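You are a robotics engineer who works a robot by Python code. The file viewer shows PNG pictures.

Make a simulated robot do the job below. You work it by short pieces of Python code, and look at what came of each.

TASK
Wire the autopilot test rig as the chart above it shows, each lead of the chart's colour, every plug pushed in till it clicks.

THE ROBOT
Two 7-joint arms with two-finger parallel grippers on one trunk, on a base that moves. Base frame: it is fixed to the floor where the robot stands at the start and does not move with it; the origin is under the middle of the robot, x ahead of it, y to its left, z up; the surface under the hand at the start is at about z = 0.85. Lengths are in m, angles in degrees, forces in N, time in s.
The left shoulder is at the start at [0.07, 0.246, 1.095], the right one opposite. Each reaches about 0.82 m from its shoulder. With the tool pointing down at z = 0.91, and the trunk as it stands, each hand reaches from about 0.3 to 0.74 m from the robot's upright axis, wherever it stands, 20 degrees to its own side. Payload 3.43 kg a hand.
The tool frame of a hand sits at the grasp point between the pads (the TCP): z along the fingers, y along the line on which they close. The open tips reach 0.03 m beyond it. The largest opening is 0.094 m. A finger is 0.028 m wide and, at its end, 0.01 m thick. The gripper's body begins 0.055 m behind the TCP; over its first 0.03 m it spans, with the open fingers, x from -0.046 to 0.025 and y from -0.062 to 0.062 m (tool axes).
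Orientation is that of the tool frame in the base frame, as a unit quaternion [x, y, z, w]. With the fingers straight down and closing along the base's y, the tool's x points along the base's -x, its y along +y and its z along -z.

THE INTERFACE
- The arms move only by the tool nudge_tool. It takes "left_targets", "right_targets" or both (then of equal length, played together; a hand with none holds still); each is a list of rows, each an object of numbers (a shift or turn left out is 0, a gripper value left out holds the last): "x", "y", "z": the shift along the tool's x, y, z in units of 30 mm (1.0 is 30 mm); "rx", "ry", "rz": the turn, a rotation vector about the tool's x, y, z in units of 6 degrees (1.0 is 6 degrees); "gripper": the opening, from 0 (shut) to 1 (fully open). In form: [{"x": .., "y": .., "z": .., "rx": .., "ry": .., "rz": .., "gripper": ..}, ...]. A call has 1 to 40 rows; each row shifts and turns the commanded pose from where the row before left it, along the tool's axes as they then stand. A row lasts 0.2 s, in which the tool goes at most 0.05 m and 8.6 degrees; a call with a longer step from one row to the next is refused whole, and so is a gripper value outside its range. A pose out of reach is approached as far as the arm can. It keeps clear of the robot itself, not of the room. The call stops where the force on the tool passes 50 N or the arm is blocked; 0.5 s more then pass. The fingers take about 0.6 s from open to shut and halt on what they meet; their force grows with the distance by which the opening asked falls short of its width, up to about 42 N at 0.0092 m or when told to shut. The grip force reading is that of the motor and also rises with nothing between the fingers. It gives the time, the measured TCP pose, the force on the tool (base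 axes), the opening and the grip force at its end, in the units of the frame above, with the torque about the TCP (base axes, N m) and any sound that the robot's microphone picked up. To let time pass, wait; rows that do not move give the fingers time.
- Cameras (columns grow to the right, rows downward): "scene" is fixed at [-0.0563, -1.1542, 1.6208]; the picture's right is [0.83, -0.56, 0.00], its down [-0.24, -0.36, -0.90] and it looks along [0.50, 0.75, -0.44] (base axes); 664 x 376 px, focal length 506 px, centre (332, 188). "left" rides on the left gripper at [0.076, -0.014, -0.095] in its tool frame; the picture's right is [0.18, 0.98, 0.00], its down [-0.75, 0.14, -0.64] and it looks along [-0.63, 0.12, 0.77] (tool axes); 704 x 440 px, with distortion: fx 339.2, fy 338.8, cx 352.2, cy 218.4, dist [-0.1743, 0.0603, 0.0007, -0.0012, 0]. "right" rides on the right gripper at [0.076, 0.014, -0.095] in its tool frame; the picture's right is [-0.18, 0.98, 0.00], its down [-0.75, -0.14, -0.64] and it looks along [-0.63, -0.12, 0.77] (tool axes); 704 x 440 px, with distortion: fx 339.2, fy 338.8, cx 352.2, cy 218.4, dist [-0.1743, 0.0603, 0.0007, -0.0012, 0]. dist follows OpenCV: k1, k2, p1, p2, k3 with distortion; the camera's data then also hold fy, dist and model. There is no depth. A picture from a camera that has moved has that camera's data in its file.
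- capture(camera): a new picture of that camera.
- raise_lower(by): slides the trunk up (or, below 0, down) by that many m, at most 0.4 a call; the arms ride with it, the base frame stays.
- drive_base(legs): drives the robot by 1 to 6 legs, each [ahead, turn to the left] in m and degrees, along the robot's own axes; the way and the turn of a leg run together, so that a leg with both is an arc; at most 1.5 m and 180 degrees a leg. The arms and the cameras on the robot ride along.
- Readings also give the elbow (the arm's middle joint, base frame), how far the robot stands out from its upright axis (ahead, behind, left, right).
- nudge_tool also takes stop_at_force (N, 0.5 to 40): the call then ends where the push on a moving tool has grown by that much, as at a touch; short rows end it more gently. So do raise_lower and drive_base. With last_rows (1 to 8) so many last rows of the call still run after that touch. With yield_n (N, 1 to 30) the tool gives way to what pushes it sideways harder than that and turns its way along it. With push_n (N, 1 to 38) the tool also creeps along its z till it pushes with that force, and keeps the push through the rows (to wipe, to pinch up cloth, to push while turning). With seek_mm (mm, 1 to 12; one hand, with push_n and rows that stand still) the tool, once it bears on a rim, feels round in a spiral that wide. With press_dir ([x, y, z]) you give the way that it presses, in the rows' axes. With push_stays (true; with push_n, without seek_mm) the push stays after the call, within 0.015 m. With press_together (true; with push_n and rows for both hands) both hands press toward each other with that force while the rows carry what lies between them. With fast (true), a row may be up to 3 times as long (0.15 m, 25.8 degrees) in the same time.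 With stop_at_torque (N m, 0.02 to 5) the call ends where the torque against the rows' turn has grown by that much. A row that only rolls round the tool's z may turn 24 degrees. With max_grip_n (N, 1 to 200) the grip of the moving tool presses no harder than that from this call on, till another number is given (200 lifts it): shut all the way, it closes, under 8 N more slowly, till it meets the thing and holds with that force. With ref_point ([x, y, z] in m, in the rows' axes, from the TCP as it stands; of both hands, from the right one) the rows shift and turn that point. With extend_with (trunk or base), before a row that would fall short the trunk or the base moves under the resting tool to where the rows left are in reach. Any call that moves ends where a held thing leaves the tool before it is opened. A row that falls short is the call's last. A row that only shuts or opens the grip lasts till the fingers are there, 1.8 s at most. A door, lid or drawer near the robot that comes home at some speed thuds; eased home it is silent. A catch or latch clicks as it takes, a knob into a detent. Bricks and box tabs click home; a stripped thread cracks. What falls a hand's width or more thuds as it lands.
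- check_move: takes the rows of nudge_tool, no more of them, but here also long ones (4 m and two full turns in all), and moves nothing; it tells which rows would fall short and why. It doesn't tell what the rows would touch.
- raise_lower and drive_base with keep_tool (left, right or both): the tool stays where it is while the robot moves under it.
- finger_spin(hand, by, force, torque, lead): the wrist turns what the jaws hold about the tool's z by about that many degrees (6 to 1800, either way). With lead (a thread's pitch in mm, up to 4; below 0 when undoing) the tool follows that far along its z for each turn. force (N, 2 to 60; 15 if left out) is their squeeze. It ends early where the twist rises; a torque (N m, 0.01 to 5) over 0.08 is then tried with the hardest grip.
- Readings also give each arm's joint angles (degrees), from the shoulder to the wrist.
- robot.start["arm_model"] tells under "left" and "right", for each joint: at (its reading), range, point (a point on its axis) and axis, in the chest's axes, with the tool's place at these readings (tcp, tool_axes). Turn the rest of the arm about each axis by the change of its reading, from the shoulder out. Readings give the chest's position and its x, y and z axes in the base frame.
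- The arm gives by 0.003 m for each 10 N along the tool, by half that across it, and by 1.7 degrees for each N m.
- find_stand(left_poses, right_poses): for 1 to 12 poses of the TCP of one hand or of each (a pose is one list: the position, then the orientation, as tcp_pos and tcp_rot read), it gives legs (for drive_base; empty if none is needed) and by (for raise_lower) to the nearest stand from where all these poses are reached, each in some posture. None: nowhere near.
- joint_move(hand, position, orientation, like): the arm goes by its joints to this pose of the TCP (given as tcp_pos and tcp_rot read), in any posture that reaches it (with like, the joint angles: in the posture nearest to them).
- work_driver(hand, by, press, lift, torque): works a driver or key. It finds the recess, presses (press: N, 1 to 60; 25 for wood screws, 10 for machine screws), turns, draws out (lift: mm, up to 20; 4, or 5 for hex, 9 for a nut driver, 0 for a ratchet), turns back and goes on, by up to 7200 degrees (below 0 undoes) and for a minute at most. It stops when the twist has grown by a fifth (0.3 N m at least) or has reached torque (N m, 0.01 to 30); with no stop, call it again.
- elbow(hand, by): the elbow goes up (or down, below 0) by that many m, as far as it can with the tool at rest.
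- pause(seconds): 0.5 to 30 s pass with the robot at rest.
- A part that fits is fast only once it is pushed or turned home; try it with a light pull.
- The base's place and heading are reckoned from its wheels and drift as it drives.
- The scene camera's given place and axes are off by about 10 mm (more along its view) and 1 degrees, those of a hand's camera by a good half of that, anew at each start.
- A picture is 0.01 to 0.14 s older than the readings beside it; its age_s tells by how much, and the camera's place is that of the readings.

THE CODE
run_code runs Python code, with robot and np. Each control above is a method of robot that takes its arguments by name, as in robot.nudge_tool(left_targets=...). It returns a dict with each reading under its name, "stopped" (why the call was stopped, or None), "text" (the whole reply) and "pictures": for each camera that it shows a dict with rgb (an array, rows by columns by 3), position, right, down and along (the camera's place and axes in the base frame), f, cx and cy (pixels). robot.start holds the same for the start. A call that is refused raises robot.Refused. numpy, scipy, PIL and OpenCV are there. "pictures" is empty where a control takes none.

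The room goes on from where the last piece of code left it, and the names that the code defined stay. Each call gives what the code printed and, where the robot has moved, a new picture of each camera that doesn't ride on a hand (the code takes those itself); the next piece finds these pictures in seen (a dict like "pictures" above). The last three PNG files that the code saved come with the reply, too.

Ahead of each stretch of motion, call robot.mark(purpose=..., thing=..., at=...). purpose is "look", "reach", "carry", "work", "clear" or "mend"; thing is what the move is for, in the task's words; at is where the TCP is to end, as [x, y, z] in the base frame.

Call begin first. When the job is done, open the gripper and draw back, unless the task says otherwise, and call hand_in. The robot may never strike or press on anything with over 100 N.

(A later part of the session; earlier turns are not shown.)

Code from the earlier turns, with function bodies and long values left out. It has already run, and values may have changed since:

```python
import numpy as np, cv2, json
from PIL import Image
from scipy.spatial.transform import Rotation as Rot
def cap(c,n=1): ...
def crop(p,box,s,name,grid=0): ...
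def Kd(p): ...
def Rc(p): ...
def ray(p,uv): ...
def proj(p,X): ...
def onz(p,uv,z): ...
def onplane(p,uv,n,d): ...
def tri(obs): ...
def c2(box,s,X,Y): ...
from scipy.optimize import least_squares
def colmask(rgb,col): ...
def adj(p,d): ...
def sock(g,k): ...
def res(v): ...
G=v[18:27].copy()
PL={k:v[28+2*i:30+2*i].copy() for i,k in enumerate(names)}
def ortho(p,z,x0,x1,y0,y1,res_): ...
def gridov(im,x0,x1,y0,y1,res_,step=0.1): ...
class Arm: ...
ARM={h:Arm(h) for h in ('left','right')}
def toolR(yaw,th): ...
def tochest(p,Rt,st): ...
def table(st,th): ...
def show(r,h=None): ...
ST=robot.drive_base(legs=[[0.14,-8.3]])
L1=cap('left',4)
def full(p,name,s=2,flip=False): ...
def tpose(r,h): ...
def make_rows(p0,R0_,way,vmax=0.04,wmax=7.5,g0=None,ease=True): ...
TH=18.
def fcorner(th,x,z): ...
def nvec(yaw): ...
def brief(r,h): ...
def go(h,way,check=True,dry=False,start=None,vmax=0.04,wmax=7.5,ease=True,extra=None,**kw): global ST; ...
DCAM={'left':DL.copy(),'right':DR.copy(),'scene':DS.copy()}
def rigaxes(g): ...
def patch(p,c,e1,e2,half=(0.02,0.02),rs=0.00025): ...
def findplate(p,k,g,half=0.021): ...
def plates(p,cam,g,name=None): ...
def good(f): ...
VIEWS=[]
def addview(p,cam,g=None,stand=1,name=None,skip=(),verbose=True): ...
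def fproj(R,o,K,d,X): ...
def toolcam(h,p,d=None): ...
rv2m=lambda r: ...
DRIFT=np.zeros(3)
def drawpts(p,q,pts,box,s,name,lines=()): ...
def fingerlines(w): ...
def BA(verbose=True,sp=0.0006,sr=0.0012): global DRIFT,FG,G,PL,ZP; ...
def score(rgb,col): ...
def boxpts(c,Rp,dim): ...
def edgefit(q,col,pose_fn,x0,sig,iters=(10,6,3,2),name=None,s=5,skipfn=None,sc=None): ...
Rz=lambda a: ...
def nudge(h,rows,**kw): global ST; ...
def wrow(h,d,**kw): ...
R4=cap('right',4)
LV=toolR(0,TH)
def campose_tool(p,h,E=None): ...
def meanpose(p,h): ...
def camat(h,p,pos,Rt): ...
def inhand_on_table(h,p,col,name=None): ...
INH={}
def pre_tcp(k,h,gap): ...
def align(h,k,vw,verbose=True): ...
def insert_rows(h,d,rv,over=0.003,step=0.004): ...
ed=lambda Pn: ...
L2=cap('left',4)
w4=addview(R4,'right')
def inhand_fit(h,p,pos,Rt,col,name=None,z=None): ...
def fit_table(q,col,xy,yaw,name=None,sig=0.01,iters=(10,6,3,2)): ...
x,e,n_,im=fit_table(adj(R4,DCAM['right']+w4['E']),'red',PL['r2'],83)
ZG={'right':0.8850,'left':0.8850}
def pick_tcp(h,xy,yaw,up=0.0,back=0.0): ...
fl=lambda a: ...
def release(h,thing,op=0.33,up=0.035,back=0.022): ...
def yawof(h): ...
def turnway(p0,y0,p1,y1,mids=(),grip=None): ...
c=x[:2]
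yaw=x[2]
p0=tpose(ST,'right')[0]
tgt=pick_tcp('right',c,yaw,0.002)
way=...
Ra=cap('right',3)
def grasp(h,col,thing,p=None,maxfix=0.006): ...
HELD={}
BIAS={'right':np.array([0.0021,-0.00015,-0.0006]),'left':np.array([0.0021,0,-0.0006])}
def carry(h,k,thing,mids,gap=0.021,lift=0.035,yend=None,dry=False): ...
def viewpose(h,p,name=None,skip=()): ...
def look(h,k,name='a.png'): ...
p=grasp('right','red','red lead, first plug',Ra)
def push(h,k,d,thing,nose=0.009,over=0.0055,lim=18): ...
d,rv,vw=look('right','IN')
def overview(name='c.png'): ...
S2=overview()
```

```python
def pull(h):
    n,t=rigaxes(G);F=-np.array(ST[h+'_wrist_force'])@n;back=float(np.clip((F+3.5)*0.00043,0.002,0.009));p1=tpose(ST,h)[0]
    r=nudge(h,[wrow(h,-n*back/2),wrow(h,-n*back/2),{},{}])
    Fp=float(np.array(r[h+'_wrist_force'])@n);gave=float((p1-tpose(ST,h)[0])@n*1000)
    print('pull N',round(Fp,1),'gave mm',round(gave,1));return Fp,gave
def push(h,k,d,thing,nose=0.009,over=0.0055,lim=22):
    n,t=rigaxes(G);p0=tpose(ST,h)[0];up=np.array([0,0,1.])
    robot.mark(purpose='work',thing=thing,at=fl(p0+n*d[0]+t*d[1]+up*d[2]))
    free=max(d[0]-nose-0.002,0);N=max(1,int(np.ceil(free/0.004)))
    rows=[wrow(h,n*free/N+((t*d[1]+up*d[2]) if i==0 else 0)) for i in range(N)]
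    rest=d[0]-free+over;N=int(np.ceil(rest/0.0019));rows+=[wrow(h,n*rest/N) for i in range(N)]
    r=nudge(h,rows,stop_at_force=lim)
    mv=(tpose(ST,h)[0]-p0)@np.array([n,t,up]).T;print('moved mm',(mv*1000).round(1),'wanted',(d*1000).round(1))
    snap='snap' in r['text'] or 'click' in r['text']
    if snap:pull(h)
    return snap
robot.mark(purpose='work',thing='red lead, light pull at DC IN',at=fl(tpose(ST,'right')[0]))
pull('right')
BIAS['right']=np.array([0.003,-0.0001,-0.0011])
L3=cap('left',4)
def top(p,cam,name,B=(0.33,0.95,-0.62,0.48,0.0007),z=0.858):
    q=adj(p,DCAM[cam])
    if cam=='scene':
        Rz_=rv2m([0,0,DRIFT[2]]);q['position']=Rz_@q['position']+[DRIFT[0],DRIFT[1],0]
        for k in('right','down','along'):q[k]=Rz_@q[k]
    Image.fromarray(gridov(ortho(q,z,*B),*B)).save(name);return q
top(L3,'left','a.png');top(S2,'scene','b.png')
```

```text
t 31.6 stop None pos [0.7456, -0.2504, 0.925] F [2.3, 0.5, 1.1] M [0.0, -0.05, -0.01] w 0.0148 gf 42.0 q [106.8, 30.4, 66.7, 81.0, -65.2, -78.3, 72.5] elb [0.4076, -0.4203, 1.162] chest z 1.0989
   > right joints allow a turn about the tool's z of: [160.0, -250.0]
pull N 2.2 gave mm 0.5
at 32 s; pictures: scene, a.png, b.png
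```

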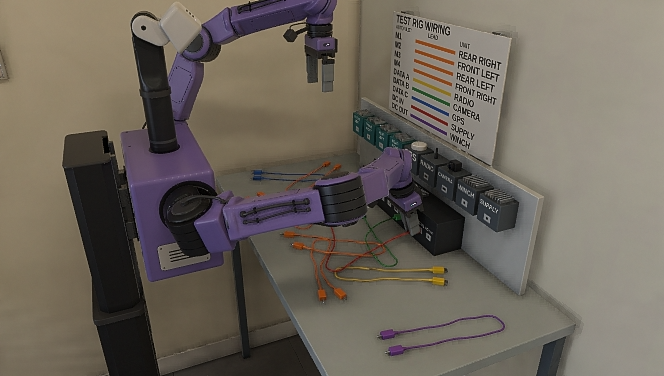

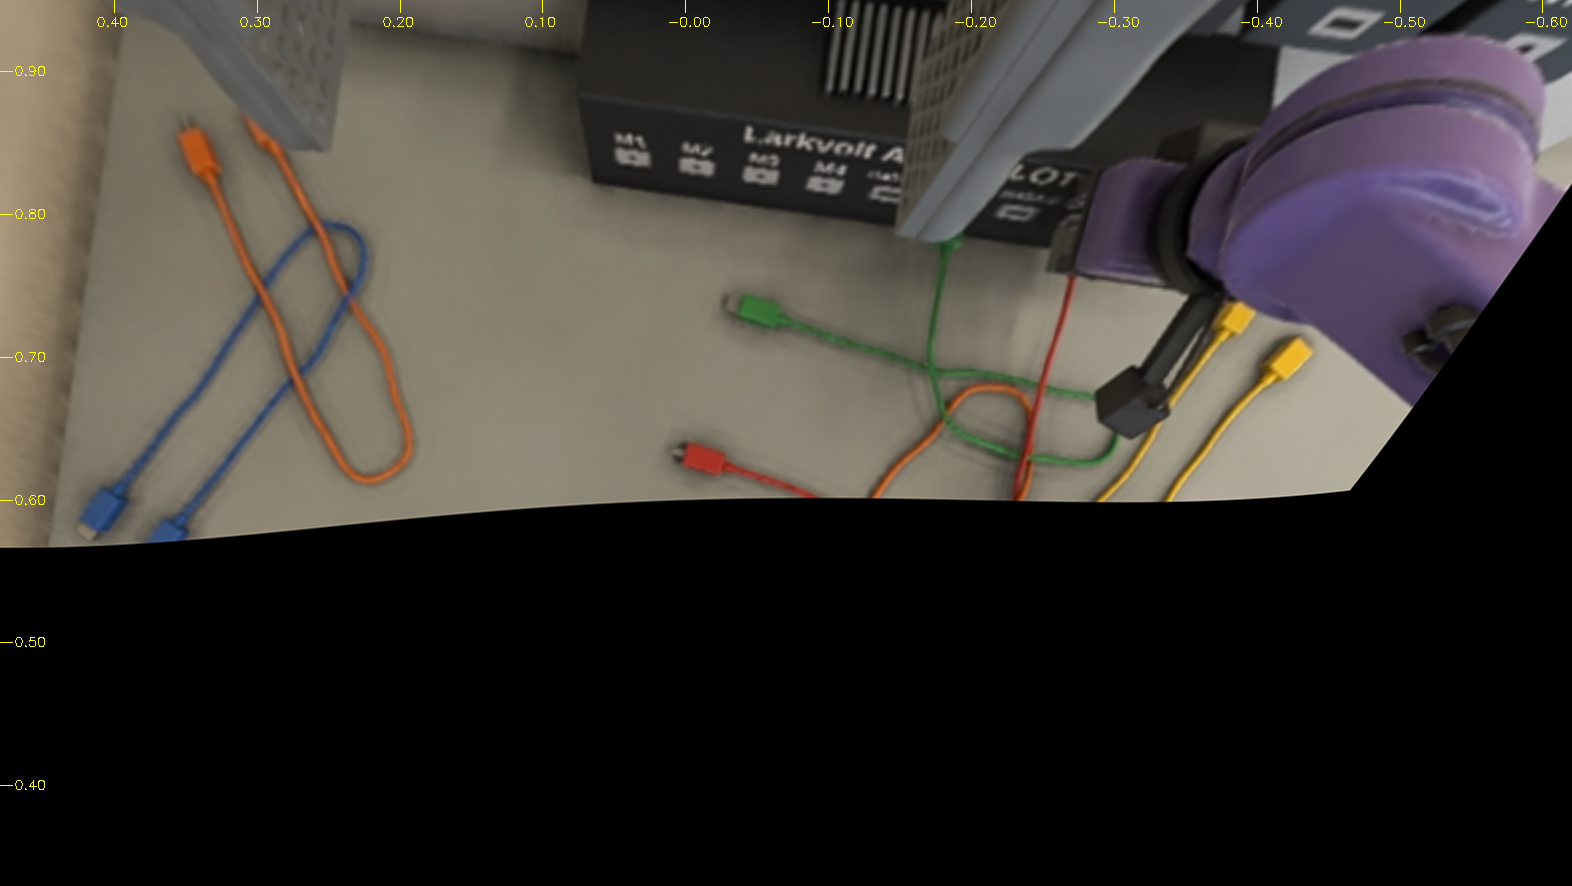

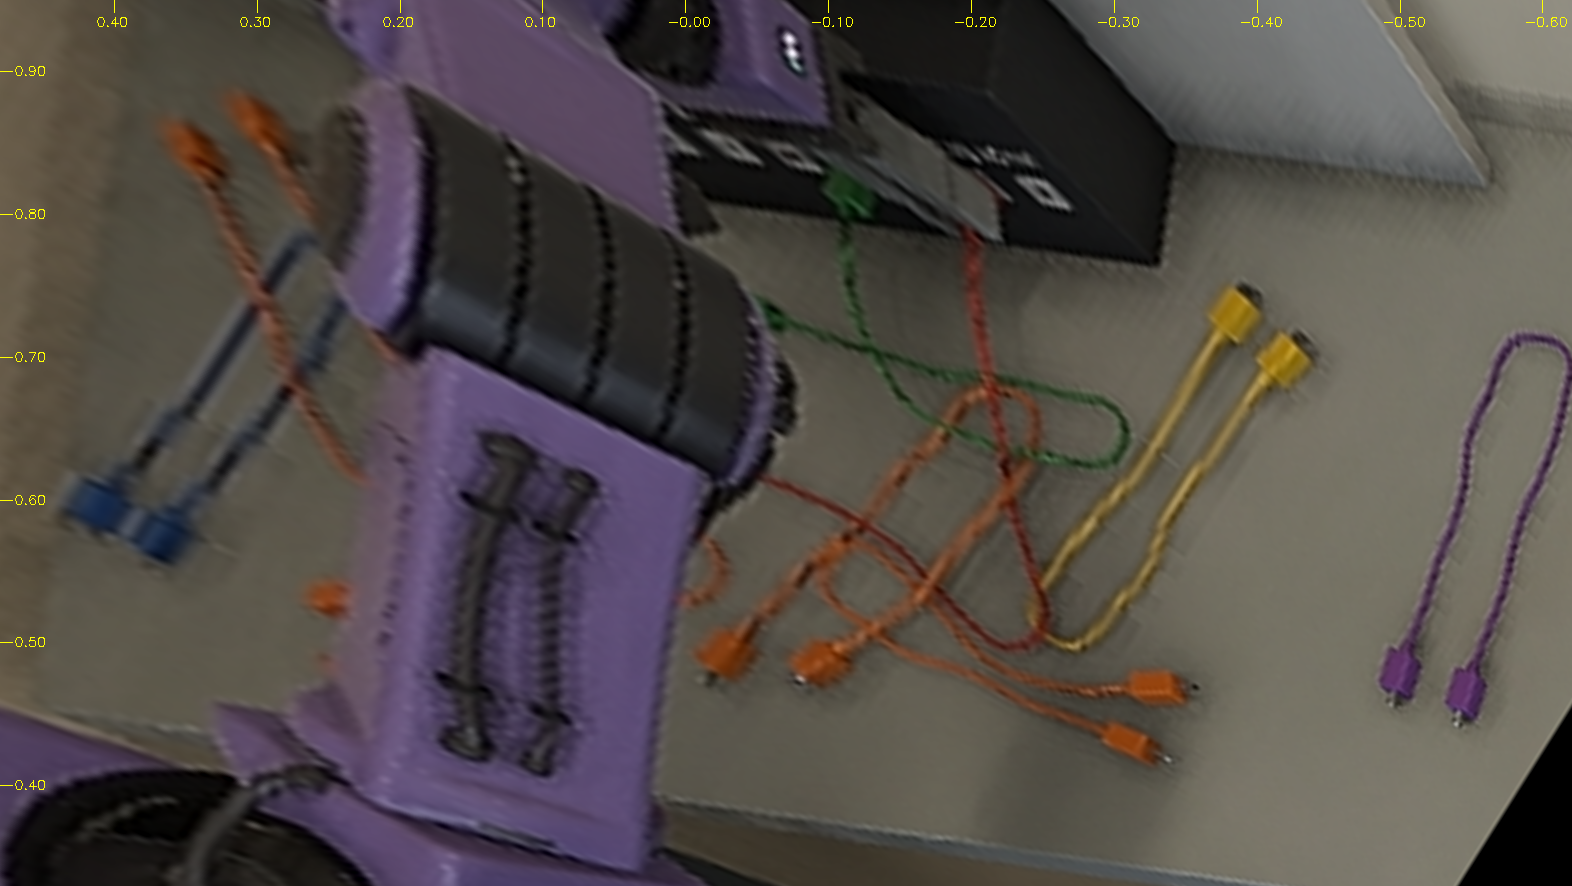

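```python
def stand():
    return (0.139,-0.0098,-8.08,ST['chest position'][2])
def simpath(h,q,traj,w=0.0,sub=3):
    a=ARM[h];st=stand();out=[];q=np.array(q)
    x,Rr,_,_=a.fk(q)
    from scipy.spatial.transform import Slerp
    for p,Rt in traj:
        pc,Rc_=tochest(p,Rt,st);sl=Slerp([0,1],Rot.from_matrix([Rr,Rc_]))
        for u in np.linspace(0,1,sub+1)[1:]:q,e,pts=a.ik(x+(pc-x)*u,sl(u).as_matrix(),q,4 if w else 10,w=w)
        x,Rr=pc,Rc_;out.append((np.degrees(q).round(0),round(e*1000,1),pts[3].round(3)))
    return out
p_,R_=np.array([0.4696,-0.2772,1.2968]),toolR(-8,0)
rows,tj=make_rows(p_,R_,[(np.array([0.60,-0.13,1.04]),toolR(45,12)),(np.array([0.71,0.022,0.934]),toolR(78,TH))])
for w_ in(0,0.05):print(simpath('right',ARM['right'].q0,tj,w_)[-1])
print('real [91.3, 0.5, 91.2, 59.9, -54.7, -90.5, -1.0]')
rows,tj=make_rows(np.array([0.71,0.026,0.884]),toolR(78,TH),[(np.array([0.70,-0.10,0.94]),toolR(20,TH)),(np.array([0.74,-0.164,0.92]),toolR(-8,TH))])
for w_ in(0,0.05):print(simpath('right',np.radians([87.7,-0.3,87.5,58.8,-58.5,-83.5,-4.1]),tj,w_)[-1])
print('real [106.1, 20.0, 67.6, 79.2, -64.4, -79.1, 81.2]')
qL=np.radians(ST['left_joint angles']);p_,R_=tpose(ST,'left')
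rows,tj=make_rows(p_,R_,[(np.array([0.74,0.22,1.08]),toolR(12,12)),(pick_tcp('left',PL['o4a'],22,0.04),toolR(22,TH)),(pick_tcp('left',PL['o4a'],22),toolR(22,TH))])
for o in simpath('left',qL,tj):print(o)
# wall
q=adj(Ra,DCAM['right'])
print([onz(adj(L3,DCAM['left']),uv,0.8546) for uv in((650,2),(600,95),(535,200))])
```

```text
(array([ 92.,   0.,  90.,  59., -54., -90.,  -2.]), np.float64(0.2), array([ 0.36 , -0.219,  0.008]))
(array([ 95.,   0.,  85.,  59., -49., -86.,  -4.]), np.float64(0.0), array([ 0.359, -0.218,  0.024]))
real [91.3, 0.5, 91.2, 59.9, -54.7, -90.5, -1.0]
(array([106.,  20.,  68.,  79., -65., -80.,  82.]), np.float64(0.0), array([ 0.344, -0.319,  0.067]))
(array([111.,  18.,  61.,  79., -61., -74.,  79.]), np.float64(0.0), array([ 0.34 , -0.309,  0.088]))
real [106.1, 20.0, 67.6, 79.2, -64.4, -79.1, 81.2]
(array([ 159.,    6.,   36.,   64.,   27., -126.,   75.]), np.float64(0.1), array([0.195, 0.262, 0.262]))
(array([ 160.,   11.,   33.,   71.,   18., -117.,   70.]), np.float64(0.0), array([0.19 , 0.284, 0.263]))
(array([ 161.,   14.,   31.,   77.,   11., -110.,   67.]), np.float64(0.0), array([0.187, 0.303, 0.26 ]))
(array([ 161.,   18.,   28.,   81.,    5., -103.,   65.]), np.float64(0.0), array([0.186, 0.321, 0.256]))
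(array([161.,  20.,  26.,  84.,  -2., -96.,  63.]), np.float64(0.0), array([0.187, 0.336, 0.251]))
(array([160.,  23.,  23.,  87.,  -7., -90.,  62.]), np.float64(0.0), array([0.19 , 0.349, 0.245]))
(array([158.,  25.,  20.,  88., -13., -84.,  61.]), np.float64(0.0), array([0.195, 0.36 , 0.237]))
(array([156.,  27.,  18.,  89., -18., -78.,  60.]), np.float64(0.2), array([0.202, 0.369, 0.228]))
(array([153.,  29.,  16.,  87., -22., -74.,  58.]), np.float64(0.0), array([0.214, 0.378, 0.216]))
(array([148.,  30.,  14.,  84., -25., -70.,  56.]), np.float64(0.0), array([0.228, 0.385, 0.201]))
(array([143.,  31.,  13.,  79., -27., -66.,  54.]), np.float64(0.0), array([0.245, 0.392, 0.182]))
(array([137.,  32.,  13.,  74., -29., -63.,  52.]), np.float64(0.0), array([0.26 , 0.395, 0.163]))
(array([132.,  32.,  13.,  72., -31., -58.,  52.]), np.float64(0.2), array([0.272, 0.396, 0.146]))
(array([129.,  32.,  12.,  72., -33., -53.,  52.]), np.float64(0.1), array([0.282, 0.395, 0.132]))
(array([126.,  32.,  12.,  72., -34., -50.,  52.]), np.float64(0.0), array([0.288, 0.394, 0.123]))
[array([0.57  , 0.4478, 0.8546]), array([0.7047, 0.4426, 0.8546]), array([0.9287, 0.4052, 0.8546])]
at 32 s; pictures: none, as the robot has not moved
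```

```python
def simseq(h,legs,q=None,start=None,verbose=False):
    q=np.radians(ST[h+'_joint angles']) if q is None else q;p_,R_=tpose(ST,h) if start is None else start
    for nm,way in legs:
        rows,tj=make_rows(p_,R_,way);o=simpath(h,q,tj);q=np.radians(o[-1][0]);p_,R_=tj[-1]
        Q=np.array([a[0] for a in o]);El=np.array([a[2] for a in o]);lim=np.degrees(ARM[h].lim)
        mg=np.minimum(Q-lim[:,0],lim[:,1]-Q).min(0)
        print(nm.ljust(8),len(rows),'end',o[-1][0],'err',max(a[1] for a in o),'margin',mg.round(0),'elbow y max',np.abs(El[:,1]).max(),'z min',El[:,2].min())
        if verbose:
            for a in o:print('     ',a)
    return q,(p_,R_)
INH['left']=np.array([0.014,0,-0.026]);RY=np.degrees(G[2])
def reachway(h,p0,y0,xy,yaw,mids=(),grip=0.35,up=0.002):
    return turnway(p0,y0,pick_tcp(h,xy,yaw,0.04,0.003),yaw,mids,grip)+[(pick_tcp(h,xy,yaw,min(0.038,up+0.013)),toolR(yaw,TH)),(pick_tcp(h,xy,yaw,up),toolR(yaw,TH))]
def carryway(h,p0,y0,k,mids=(),gap=0.021,lift=0.035):
    n,t=rigaxes(G);RY=np.degrees(G[2]);tgt=pre_tcp(k,h,gap)-t*BIAS[h][1]-[0,0,BIAS[h][2]];p1=p0+[0,0,lift]-nvec(y0)*0.006;y1=y0+np.clip(RY-y0,-4,4)
    return [(p1,toolR(y1,TH))]+turnway(p1,y1,tgt-n*0.018,RY,mids)+[(tgt,toolR(RY,TH))]
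def off(h,k): return pre_tcp(k,h,0.025)+[0,0,0.035]
h='left'
legs=[('o4a',[(np.array([0.74,0.22,1.08]),toolR(12,12))]+reachway(h,np.array([0.74,0.22,1.08]),12,PL['o4a'],22)),
('M1',carryway(h,pick_tcp(h,PL['o4a'],22),22,'M1',[(0.74,0.18,0.96)])),
('bl1',[(off(h,'M1'),toolR(RY,TH))]+reachway(h,off(h,'M1'),RY,PL['bl1'],147,[(0.66,0.2,0.97)])),
('C',carryway(h,pick_tcp(h,PL['bl1'],147),147,'C',[(0.66,0.2,0.98),(0.69,-0.08,0.97)]))]
simseq(h,legs)
h='right'
legs=[('y2',reachway(h,off(h,'IN'),RY,PL['y2'],-35)),('A',carryway(h,pick_tcp(h,PL['y2'],-35),-35,'A',[(0.68,-0.25,0.96)])),
('y1',reachway(h,off(h,'A'),RY,PL['y1'],-40)),('RADIO',carryway(h,pick_tcp(h,PL['y1'],-40),-40,'RADIO')),
('p1',reachway(h,off(h,'RADIO'),RY,PL['p1'],166)),('OUT',carryway(h,pick_tcp(h,PL['p1'],166),166,'OUT',[(0.6,-0.4,0.97)]))]
simseq(h,legs)
```

```text
o4a      15 end [126.  32.  12.  72. -34. -51.  52.] err 0.2 margin [  9.  29. 111.  55. 130.  38.  97.] elbow y max 0.397 z min 0.124
M1       11 end [131.  11.  29.  85. -36. -49.  55.] err 0.1 margin [ 22.  34. 118.  43. 125. 110. 113.] elbow y max 0.403 z min 0.134
bl1      24 end [145.   4. -23. 111.  10. -55. 150.] err 0.2 margin [ 12.  22. 117.  31. 130. 102.  21.] elbow y max 0.29 z min 0.177
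C        23 end [111. -23.  41.  41. -27. -73.  72.] err 0.2 margin [ 15.   0. 106.  33. 137.  91.  22.] elbow y max 0.275 z min 0.071
y2       6 end [108.  42.  59.  83. -70. -78.  90.] err 0.1 margin [58. 57. 81. 58. 94. 82. 82.] elbow y max 0.425 z min 0.057
A        10 end [105.  13.  69.  73. -63. -81.  84.] err 0.2 margin [53. 36. 78. 46. 96. 79. 77.] elbow y max 0.431 z min 0.064
y1       13 end [111.  50.  57.  91. -72. -80.  96.] err 0.2 margin [55. 40. 79. 50. 92. 80. 76.] elbow y max 0.454 z min 0.058
RADIO    10 end [115.  19.  73.  64. -49. -96.  72.] err 0.1 margin [50. 42. 74. 50. 94. 68. 78.] elbow y max 0.458 z min 0.063
p1       26 end [  83.   80.   93.   98.  -38. -129. -109.] err 0.2 margin [ 55.  45.  54.  46. 113.  24.  63.] elbow y max 0.526 z min -0.008
OUT      25 end [100.  41.  78.  88. -71. -86.  74.] err 0.2 margin [70. 64. 54. 39. 92. 28. 69.] elbow y max 0.525 z min -0.004
at 32 s; pictures: none, as the robot has not moved
```

```python
def handq(h,p): return adj(camat(h,p,*meanpose(p,h)),DCAM[h])
def reach(h,xy,yaw,thing,mids=(),up=0.002,grip=0.35,y0=None,dry=False):
    p0=tpose(ST,h)[0];y0=yawof(h) if y0 is None else y0
    if not dry:robot.mark(purpose='reach',thing=thing,at=fl(pick_tcp(h,xy,yaw,up)))
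    way=reachway(h,p0,y0,xy,yaw,mids,grip,up) if up<0.03 else turnway(p0,y0,pick_tcp(h,xy,yaw,up,0.003),yaw,mids,grip)
    return go(h,way,dry=dry)
p=cap('right',3);x,e,n_,im=fit_table(handq('right',p),'yellow',PL['y2'],-35,'b.png');print(x,e,n_)
if e<0.4:
    release('right','red lead at DC IN')
    r=reach('right',x[:2],x[2],'yellow lead, first plug')
    Ra=cap('right',3);full(Ra,'a.png')
```

```text
[  0.728   -0.3832 -35.8546] 0.21479950624173144 42
t 33.2 stop None pos [0.7249, -0.2473, 0.9569] F [-0.6, 0.4, 0.5] M [-0.01, 0.04, 0.0] w 0.0306 gf 0.1 q [112.3, 33.0, 66.0, 87.1, -61.9, -81.3, 75.7] elb [0.3949, -0.4309, 1.1882] chest z 1.0989
   > right joints allow a turn about the tool's z of: [150.0, -250.0]
6 rows; err mm [ 0.1 -1.2  1.3] deg [ 0.28  0.01 -0.06]
t 35.1 stop None pos [0.7168, -0.3762, 0.8883] F [-0.7, -0.2, -0.5] M [-0.04, 0.02, -0.03] w 0.0328 gf 0.1 q [109.6, 42.0, 57.2, 85.0, -69.0, -77.2, 92.3] elb [0.3696, -0.4692, 1.1618] chest z 1.0979
   > right joints allow a turn about the tool's z of: [80.0, -270.0]
at 35 s; pictures: scene, b.png, a.png
```

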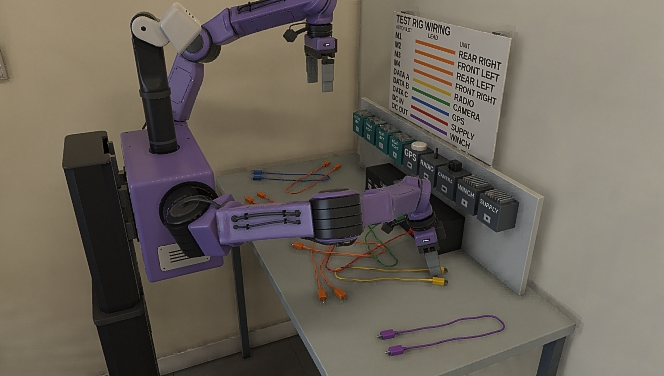

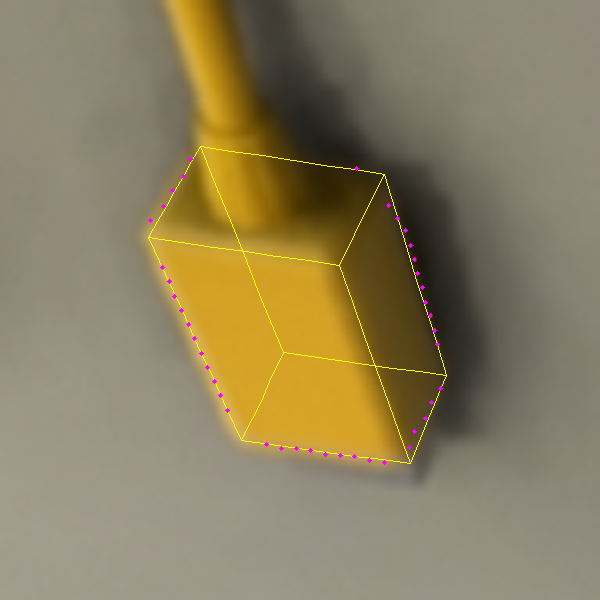

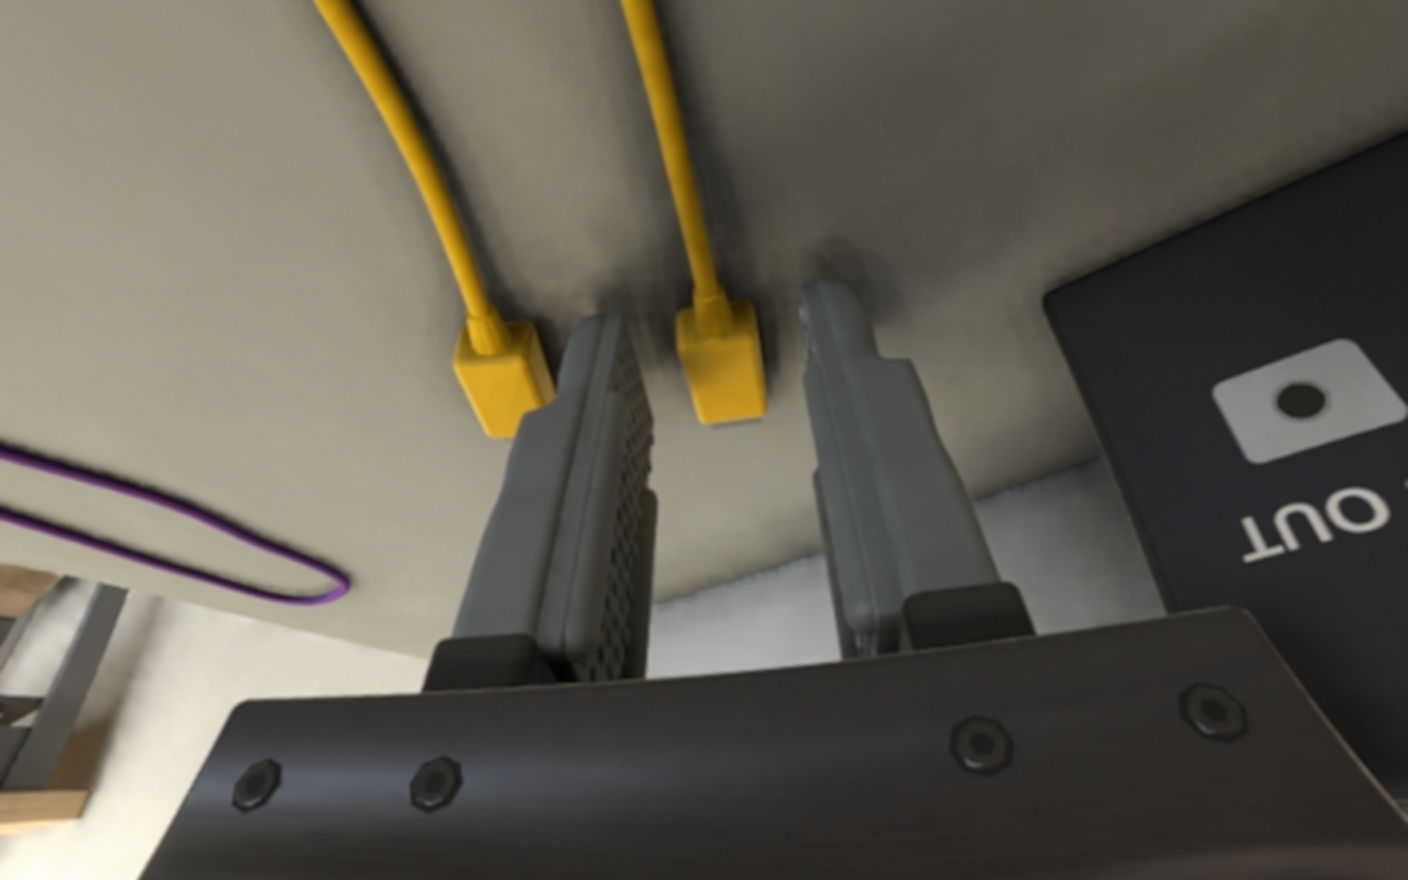

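```python
def carry(h,k,thing,mids=(),gap=0.021,lift=0.035,y0=None,dry=False,**kw):
    p0=tpose(ST,h)[0];y0=yawof(h) if y0 is None else y0
    way=carryway(h,p0,y0,k,mids,gap,lift)
    if not dry:robot.mark(purpose='carry',thing=thing,at=fl(way[-1][0]))
    return go(h,way,vmax=kw.pop('vmax',0.03),dry=dry,**kw)
p=grasp('right','yellow','yellow lead, first plug',Ra)
if p is not None:
    r=carry('right','A','yellow lead, first plug to DATA A',[(0.70,-0.31,0.975),(0.715,-0.17,0.975)],lift=0.045)
    if r:d,rv,vw=look('right','A')
```

```text
plug [  0.7282  -0.3839 -35.6398] res 0.38 48 fix mm [ 0.1 -0.3 -3.3] dyaw 0.3
t 35.8 stop None pos [0.715, -0.3745, 0.8866] F [-1.7, 0.1, 5.0] M [-0.02, 0.04, 0.02] w 0.0145 gf 42.0 q [109.5, 41.9, 57.1, 84.9, -69.1, -76.9, 92.2] elb [0.3739, -0.468, 1.1592] chest z 1.0978
   > right joints allow a turn about the tool's z of: [80.0, -270.0]
in hand (fwd,left,up) mm [ 14.8  -0.3 -28. ] rot [-0.3  -0.01 -0.14] L,W [26.6 13.8] res 0.16 41
13 rows; err mm [ 1.2 -2.  -2. ] deg [-0.03  0.23 -0.28]
t 39.0 stop None pos [0.7476, -0.1251, 0.9232] F [-0.4, -0.2, 0.0] M [0.03, -0.03, 0.01] w 0.0145 gf 41.9 q [106.3, 12.3, 67.3, 73.2, -61.8, -80.1, 83.3] elb [0.4482, -0.3366, 1.1707] chest z 1.0974
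   > right joints allow a turn about the tool's z of: [120.0, -260.0]
plates ['M2', 'M3', 'M4', 'C', 'OUT'] rms 0.07 shift mm [1.4 0.2 1.5]
A to home: fwd/left/up mm [15.8   1.43  1.56] roll,pitch,yaw [-0.07  0.24 -0.33]
at 39 s; pictures: scene, b.png, a.png
```

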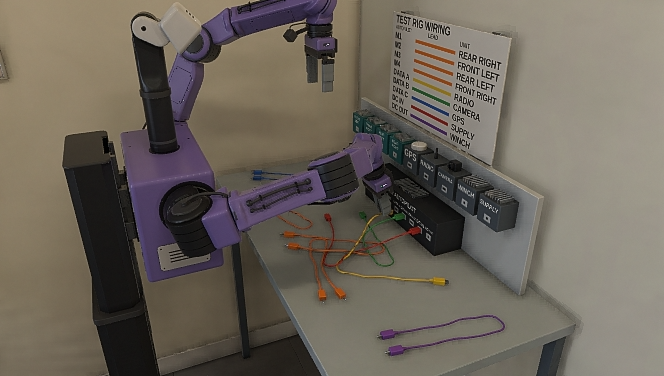

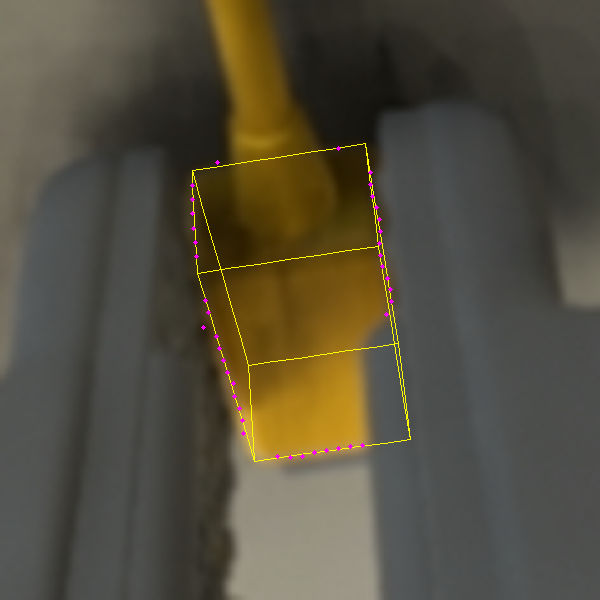

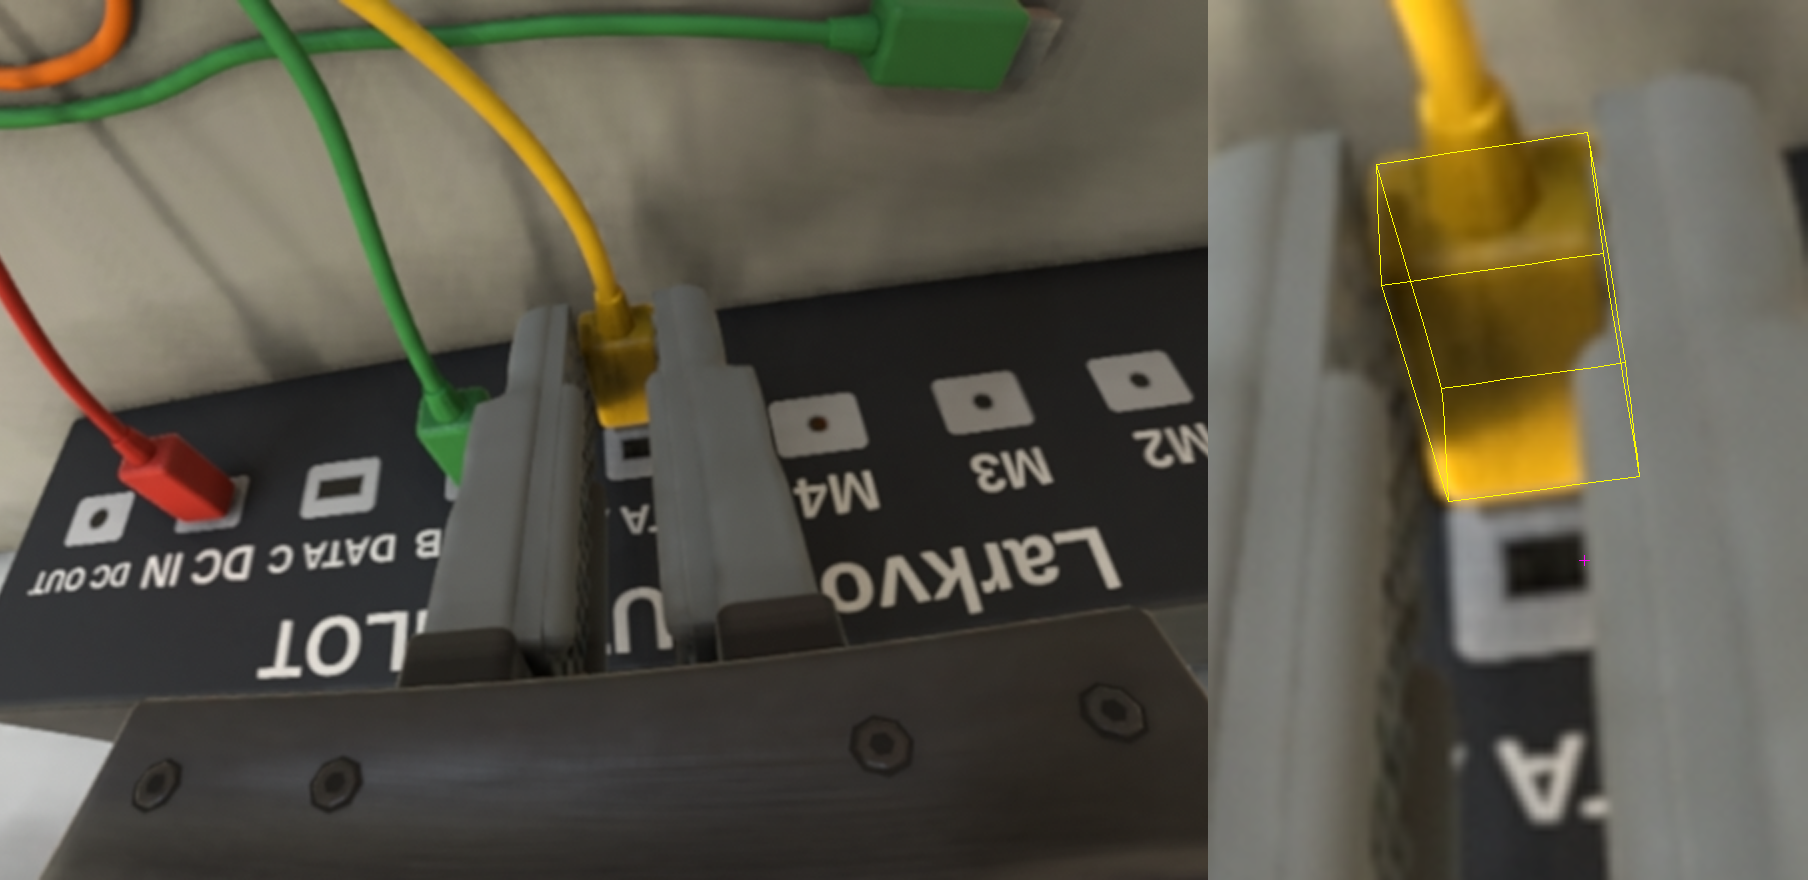

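```python
VIEWS.append(vw)
ok=push('right','A',d+[0,0,-0.0003],'yellow lead, plug into DATA A')
d,rv,vw=look('right','A')
L3=cap('left',4);top(L3,'left','b.png');S2=cap('scene',4);top(S2,'scene','c.png')
```

```text
t 41.7 stop None pos [0.7642, -0.1248, 0.9237] F [-9.2, -0.8, 2.1] M [-0.02, 0.25, -0.02] w 0.0145 gf 42.3 q [104.0, 9.9, 69.0, 66.4, -60.8, -82.0, 80.0] elb [0.4499, -0.3274, 1.1605] chest z 1.0964
   > right joints allow a turn about the tool's z of: [120.0, -250.0]
   > heard: snap
moved mm [16.4  2.7  0.5] wanted [15.8  1.4  1.3]
t 42.6 stop None pos [0.7639, -0.1248, 0.9233] F [3.2, 1.0, 1.7] M [0.01, -0.18, 0.07] w 0.0145 gf 42.5 q [104.6, 10.7, 68.6, 68.3, -61.9, -80.9, 80.8] elb [0.4506, -0.3287, 1.1595] chest z 1.0986
   > right joints allow a turn about the tool's z of: [120.0, -260.0]
pull N 3.0 gave mm 0.3
plates ['M2', 'M3', 'M4', 'C', 'OUT'] rms 0.08 shift mm [-0.   0.1  0.7]
A to home: fwd/left/up mm [ 0.17 -0.29 -0.29] roll,pitch,yaw [-0.03 -0.09 -0.32]
at 43 s; pictures: scene, a.png, b.png, c.png
```

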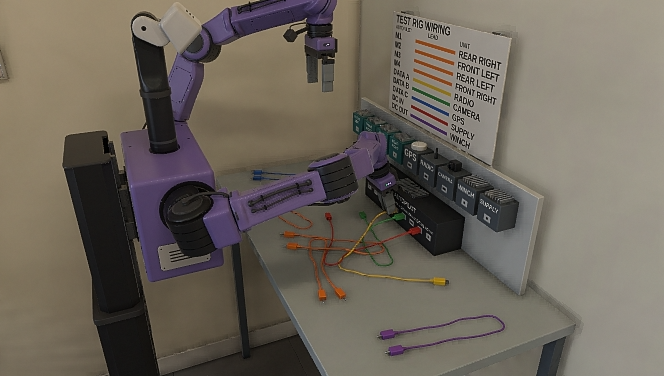

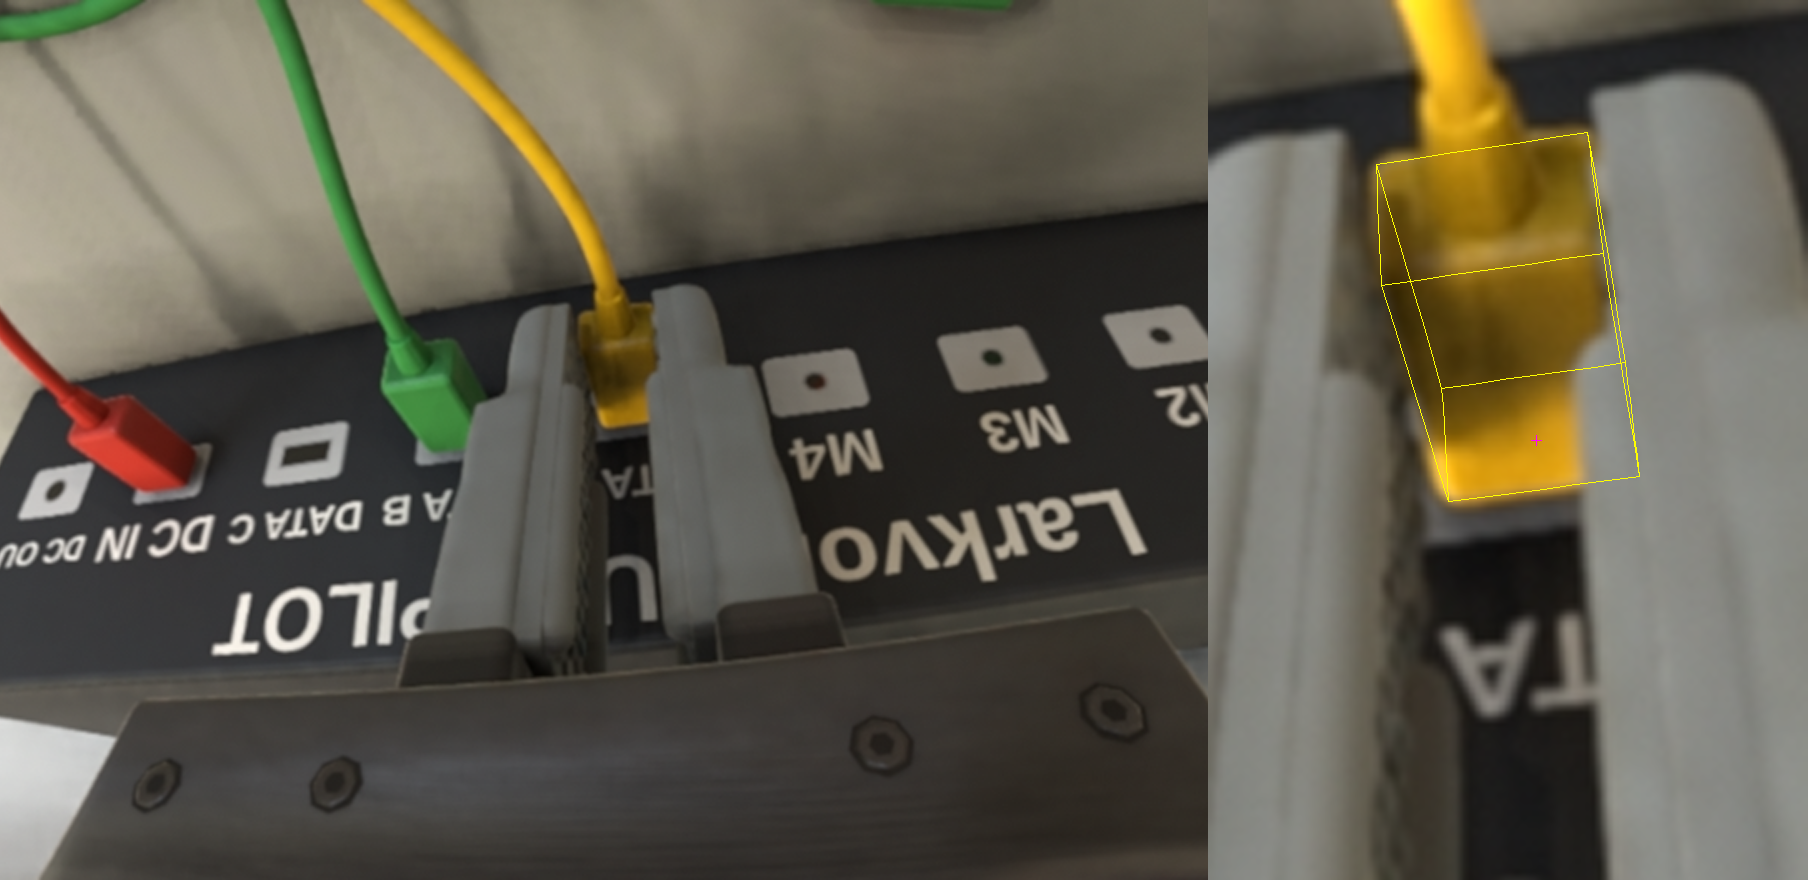

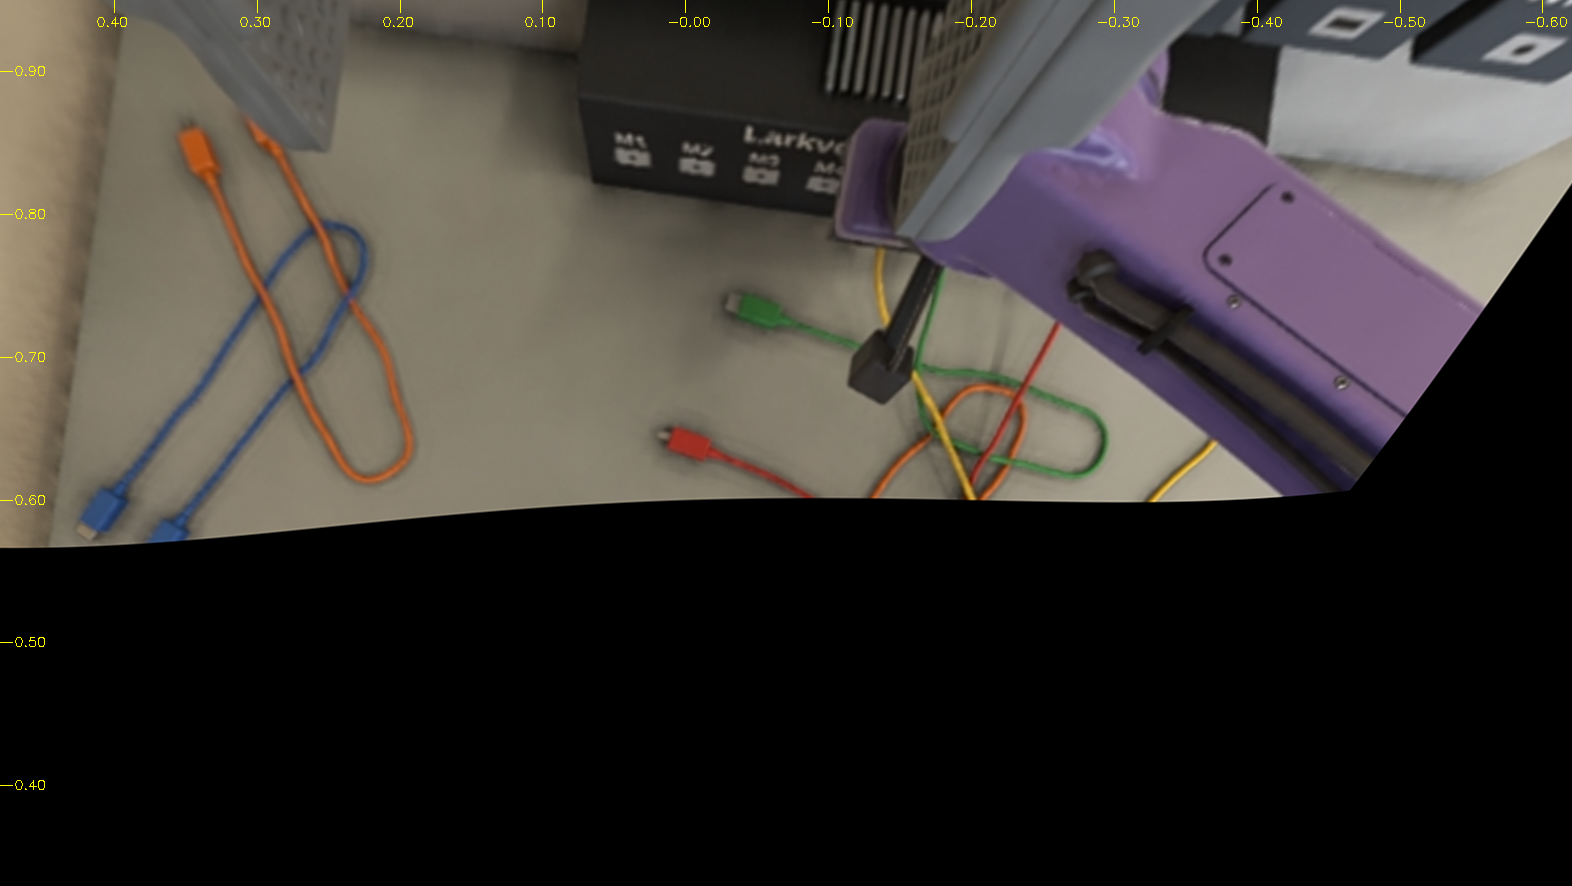

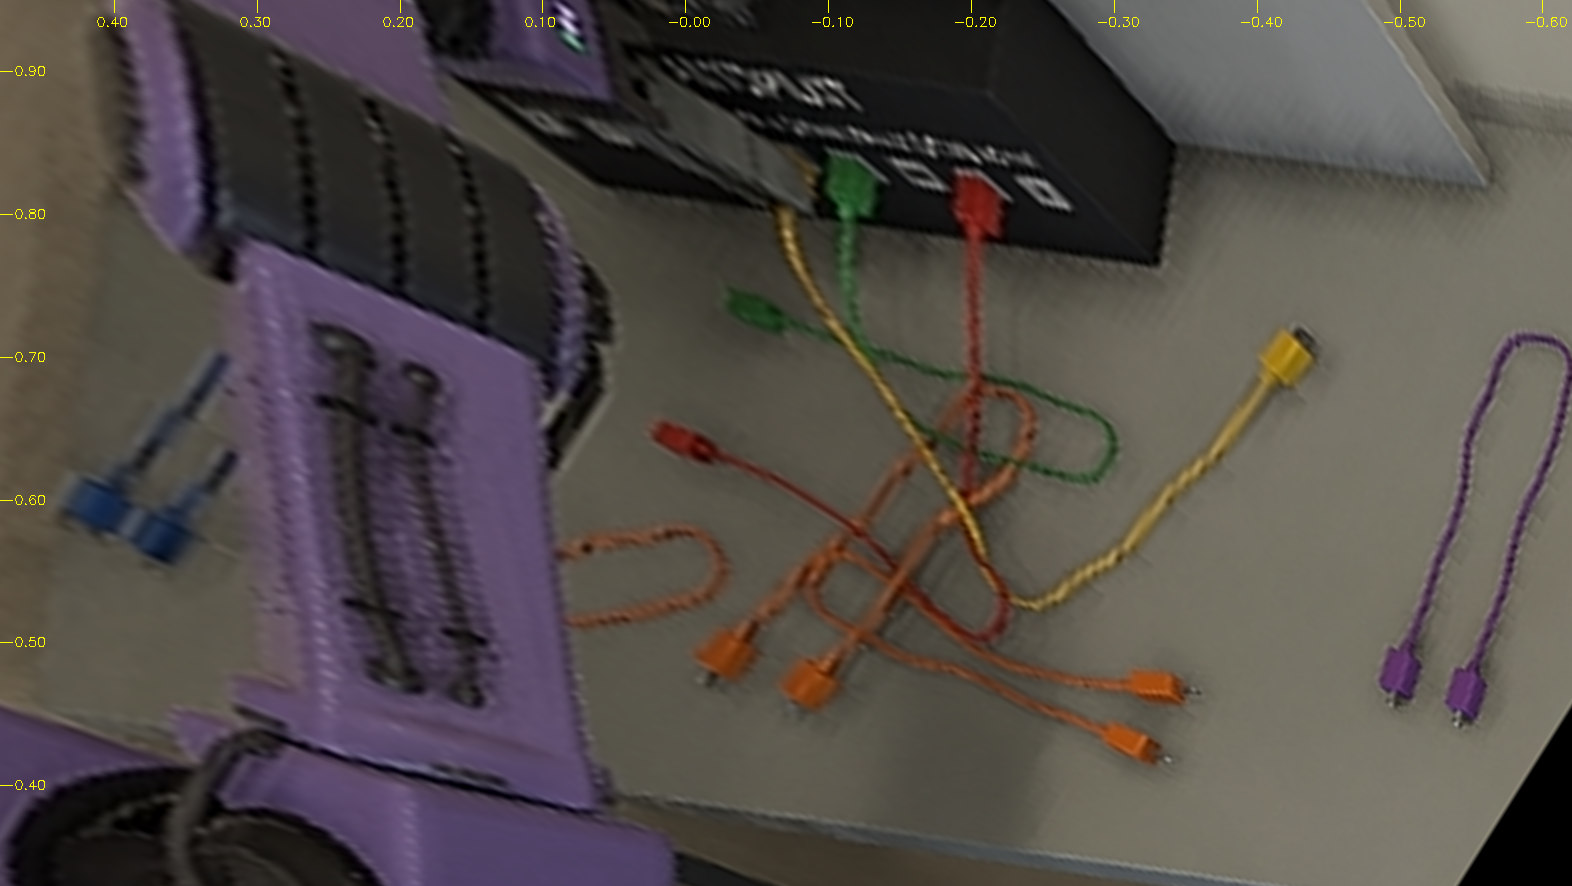

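```python
BIAS['right']=np.array([0.003,-0.0002,-0.0012]);BIAS['left']=np.array([0.003,0,-0.0012])
BA(False);print(G,DCAM)
release('right','yellow lead at DATA A')
xy1,e,n_,im=fit_table(handq('left',L3),'yellow',PL['y1'],-38,iters=(4,3,2)) if False else (np.array([0.698,-0.419,-38]),0,0,0)
r=reach('right',xy1[:2],xy1[2],'yellow lead, second plug',mids=[(0.705,-0.27,0.965)],up=0.04)
x,e,n_,im=fit_table(adj(L1,DCAM['left']+VIEWS[2]['E']),'orange',PL['o4a'],22,'b.png',iters=(4,3,2));print(x,e,n_)
h='left';p0=tpose(ST,h)[0];tgt=pick_tcp(h,x[:2],22,0.04,0.003)
robot.mark(purpose='reach',thing='orange lead for M1, first plug',at=fl(tgt))
r=go(h,[(np.array([0.735,0.22,1.08]),toolR(12,12),0.5),(tgt,toolR(22,TH),0.35)])
La=cap('left',4);full(La,'a.png')
```

```text
[ 0.7945 -0.1302 -0.1435  0.8959  0.042   0.0349  0.      1.032   0.0839] {'left': array([-0.0033,  0.0013,  0.0005, -0.0014,  0.003 ,  0.0093]), 'right': array([-0.0044, -0.0032,  0.0072,  0.0006,  0.0055, -0.0092]), 'scene': array([-0.0066,  0.0056,  0.0183, -0.0023, -0.0309, -0.0104])}
t 44.2 stop None pos [0.7423, -0.121, 0.9599] F [-0.6, 0.2, 0.3] M [0.0, 0.0, 0.03] w 0.0308 gf 0.0 q [110.2, 13.1, 68.4, 74.9, -58.4, -83.3, 84.5] elb [0.441, -0.3406, 1.19] chest z 1.0986
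   > right joints allow a turn about the tool's z of: [120.0, -260.0]
9 rows; err mm [-0.9 -0.2  0.3] deg [-0.02  0.5   0.38]
t 46.6 stop None pos [0.6837, -0.4087, 0.9253] F [-0.6, -0.3, 0.3] M [0.02, 0.03, -0.01] w 0.0328 gf 0.0 q [115.9, 50.4, 56.8, 91.8, -66.8, -83.6, 93.3] elb [0.3337, -0.4936, 1.1699] chest z 1.0961
   > right joints allow a turn about the tool's z of: [80.0, -270.0]
[ 0.8414  0.3398 23.1694] 0.12731872969673028 9
14 rows; err mm [ 1.9 -2.1 -1.9] deg [ 0.01  0.08 -0.06]
t 50.4 stop None pos [0.8275, 0.3313, 0.9231] F [-0.7, -0.4, 0.4] M [-0.02, -0.04, -0.01] w 0.0334 gf 0.1 q [131.4, 32.1, 12.0, 73.5, -32.7, -54.6, 52.9] elb [0.4659, 0.3431, 1.2413] chest z 1.098
   > left joints allow a turn about the tool's z of: [240.0, -160.0]
at 50 s; pictures: scene, b.png, a.png
```

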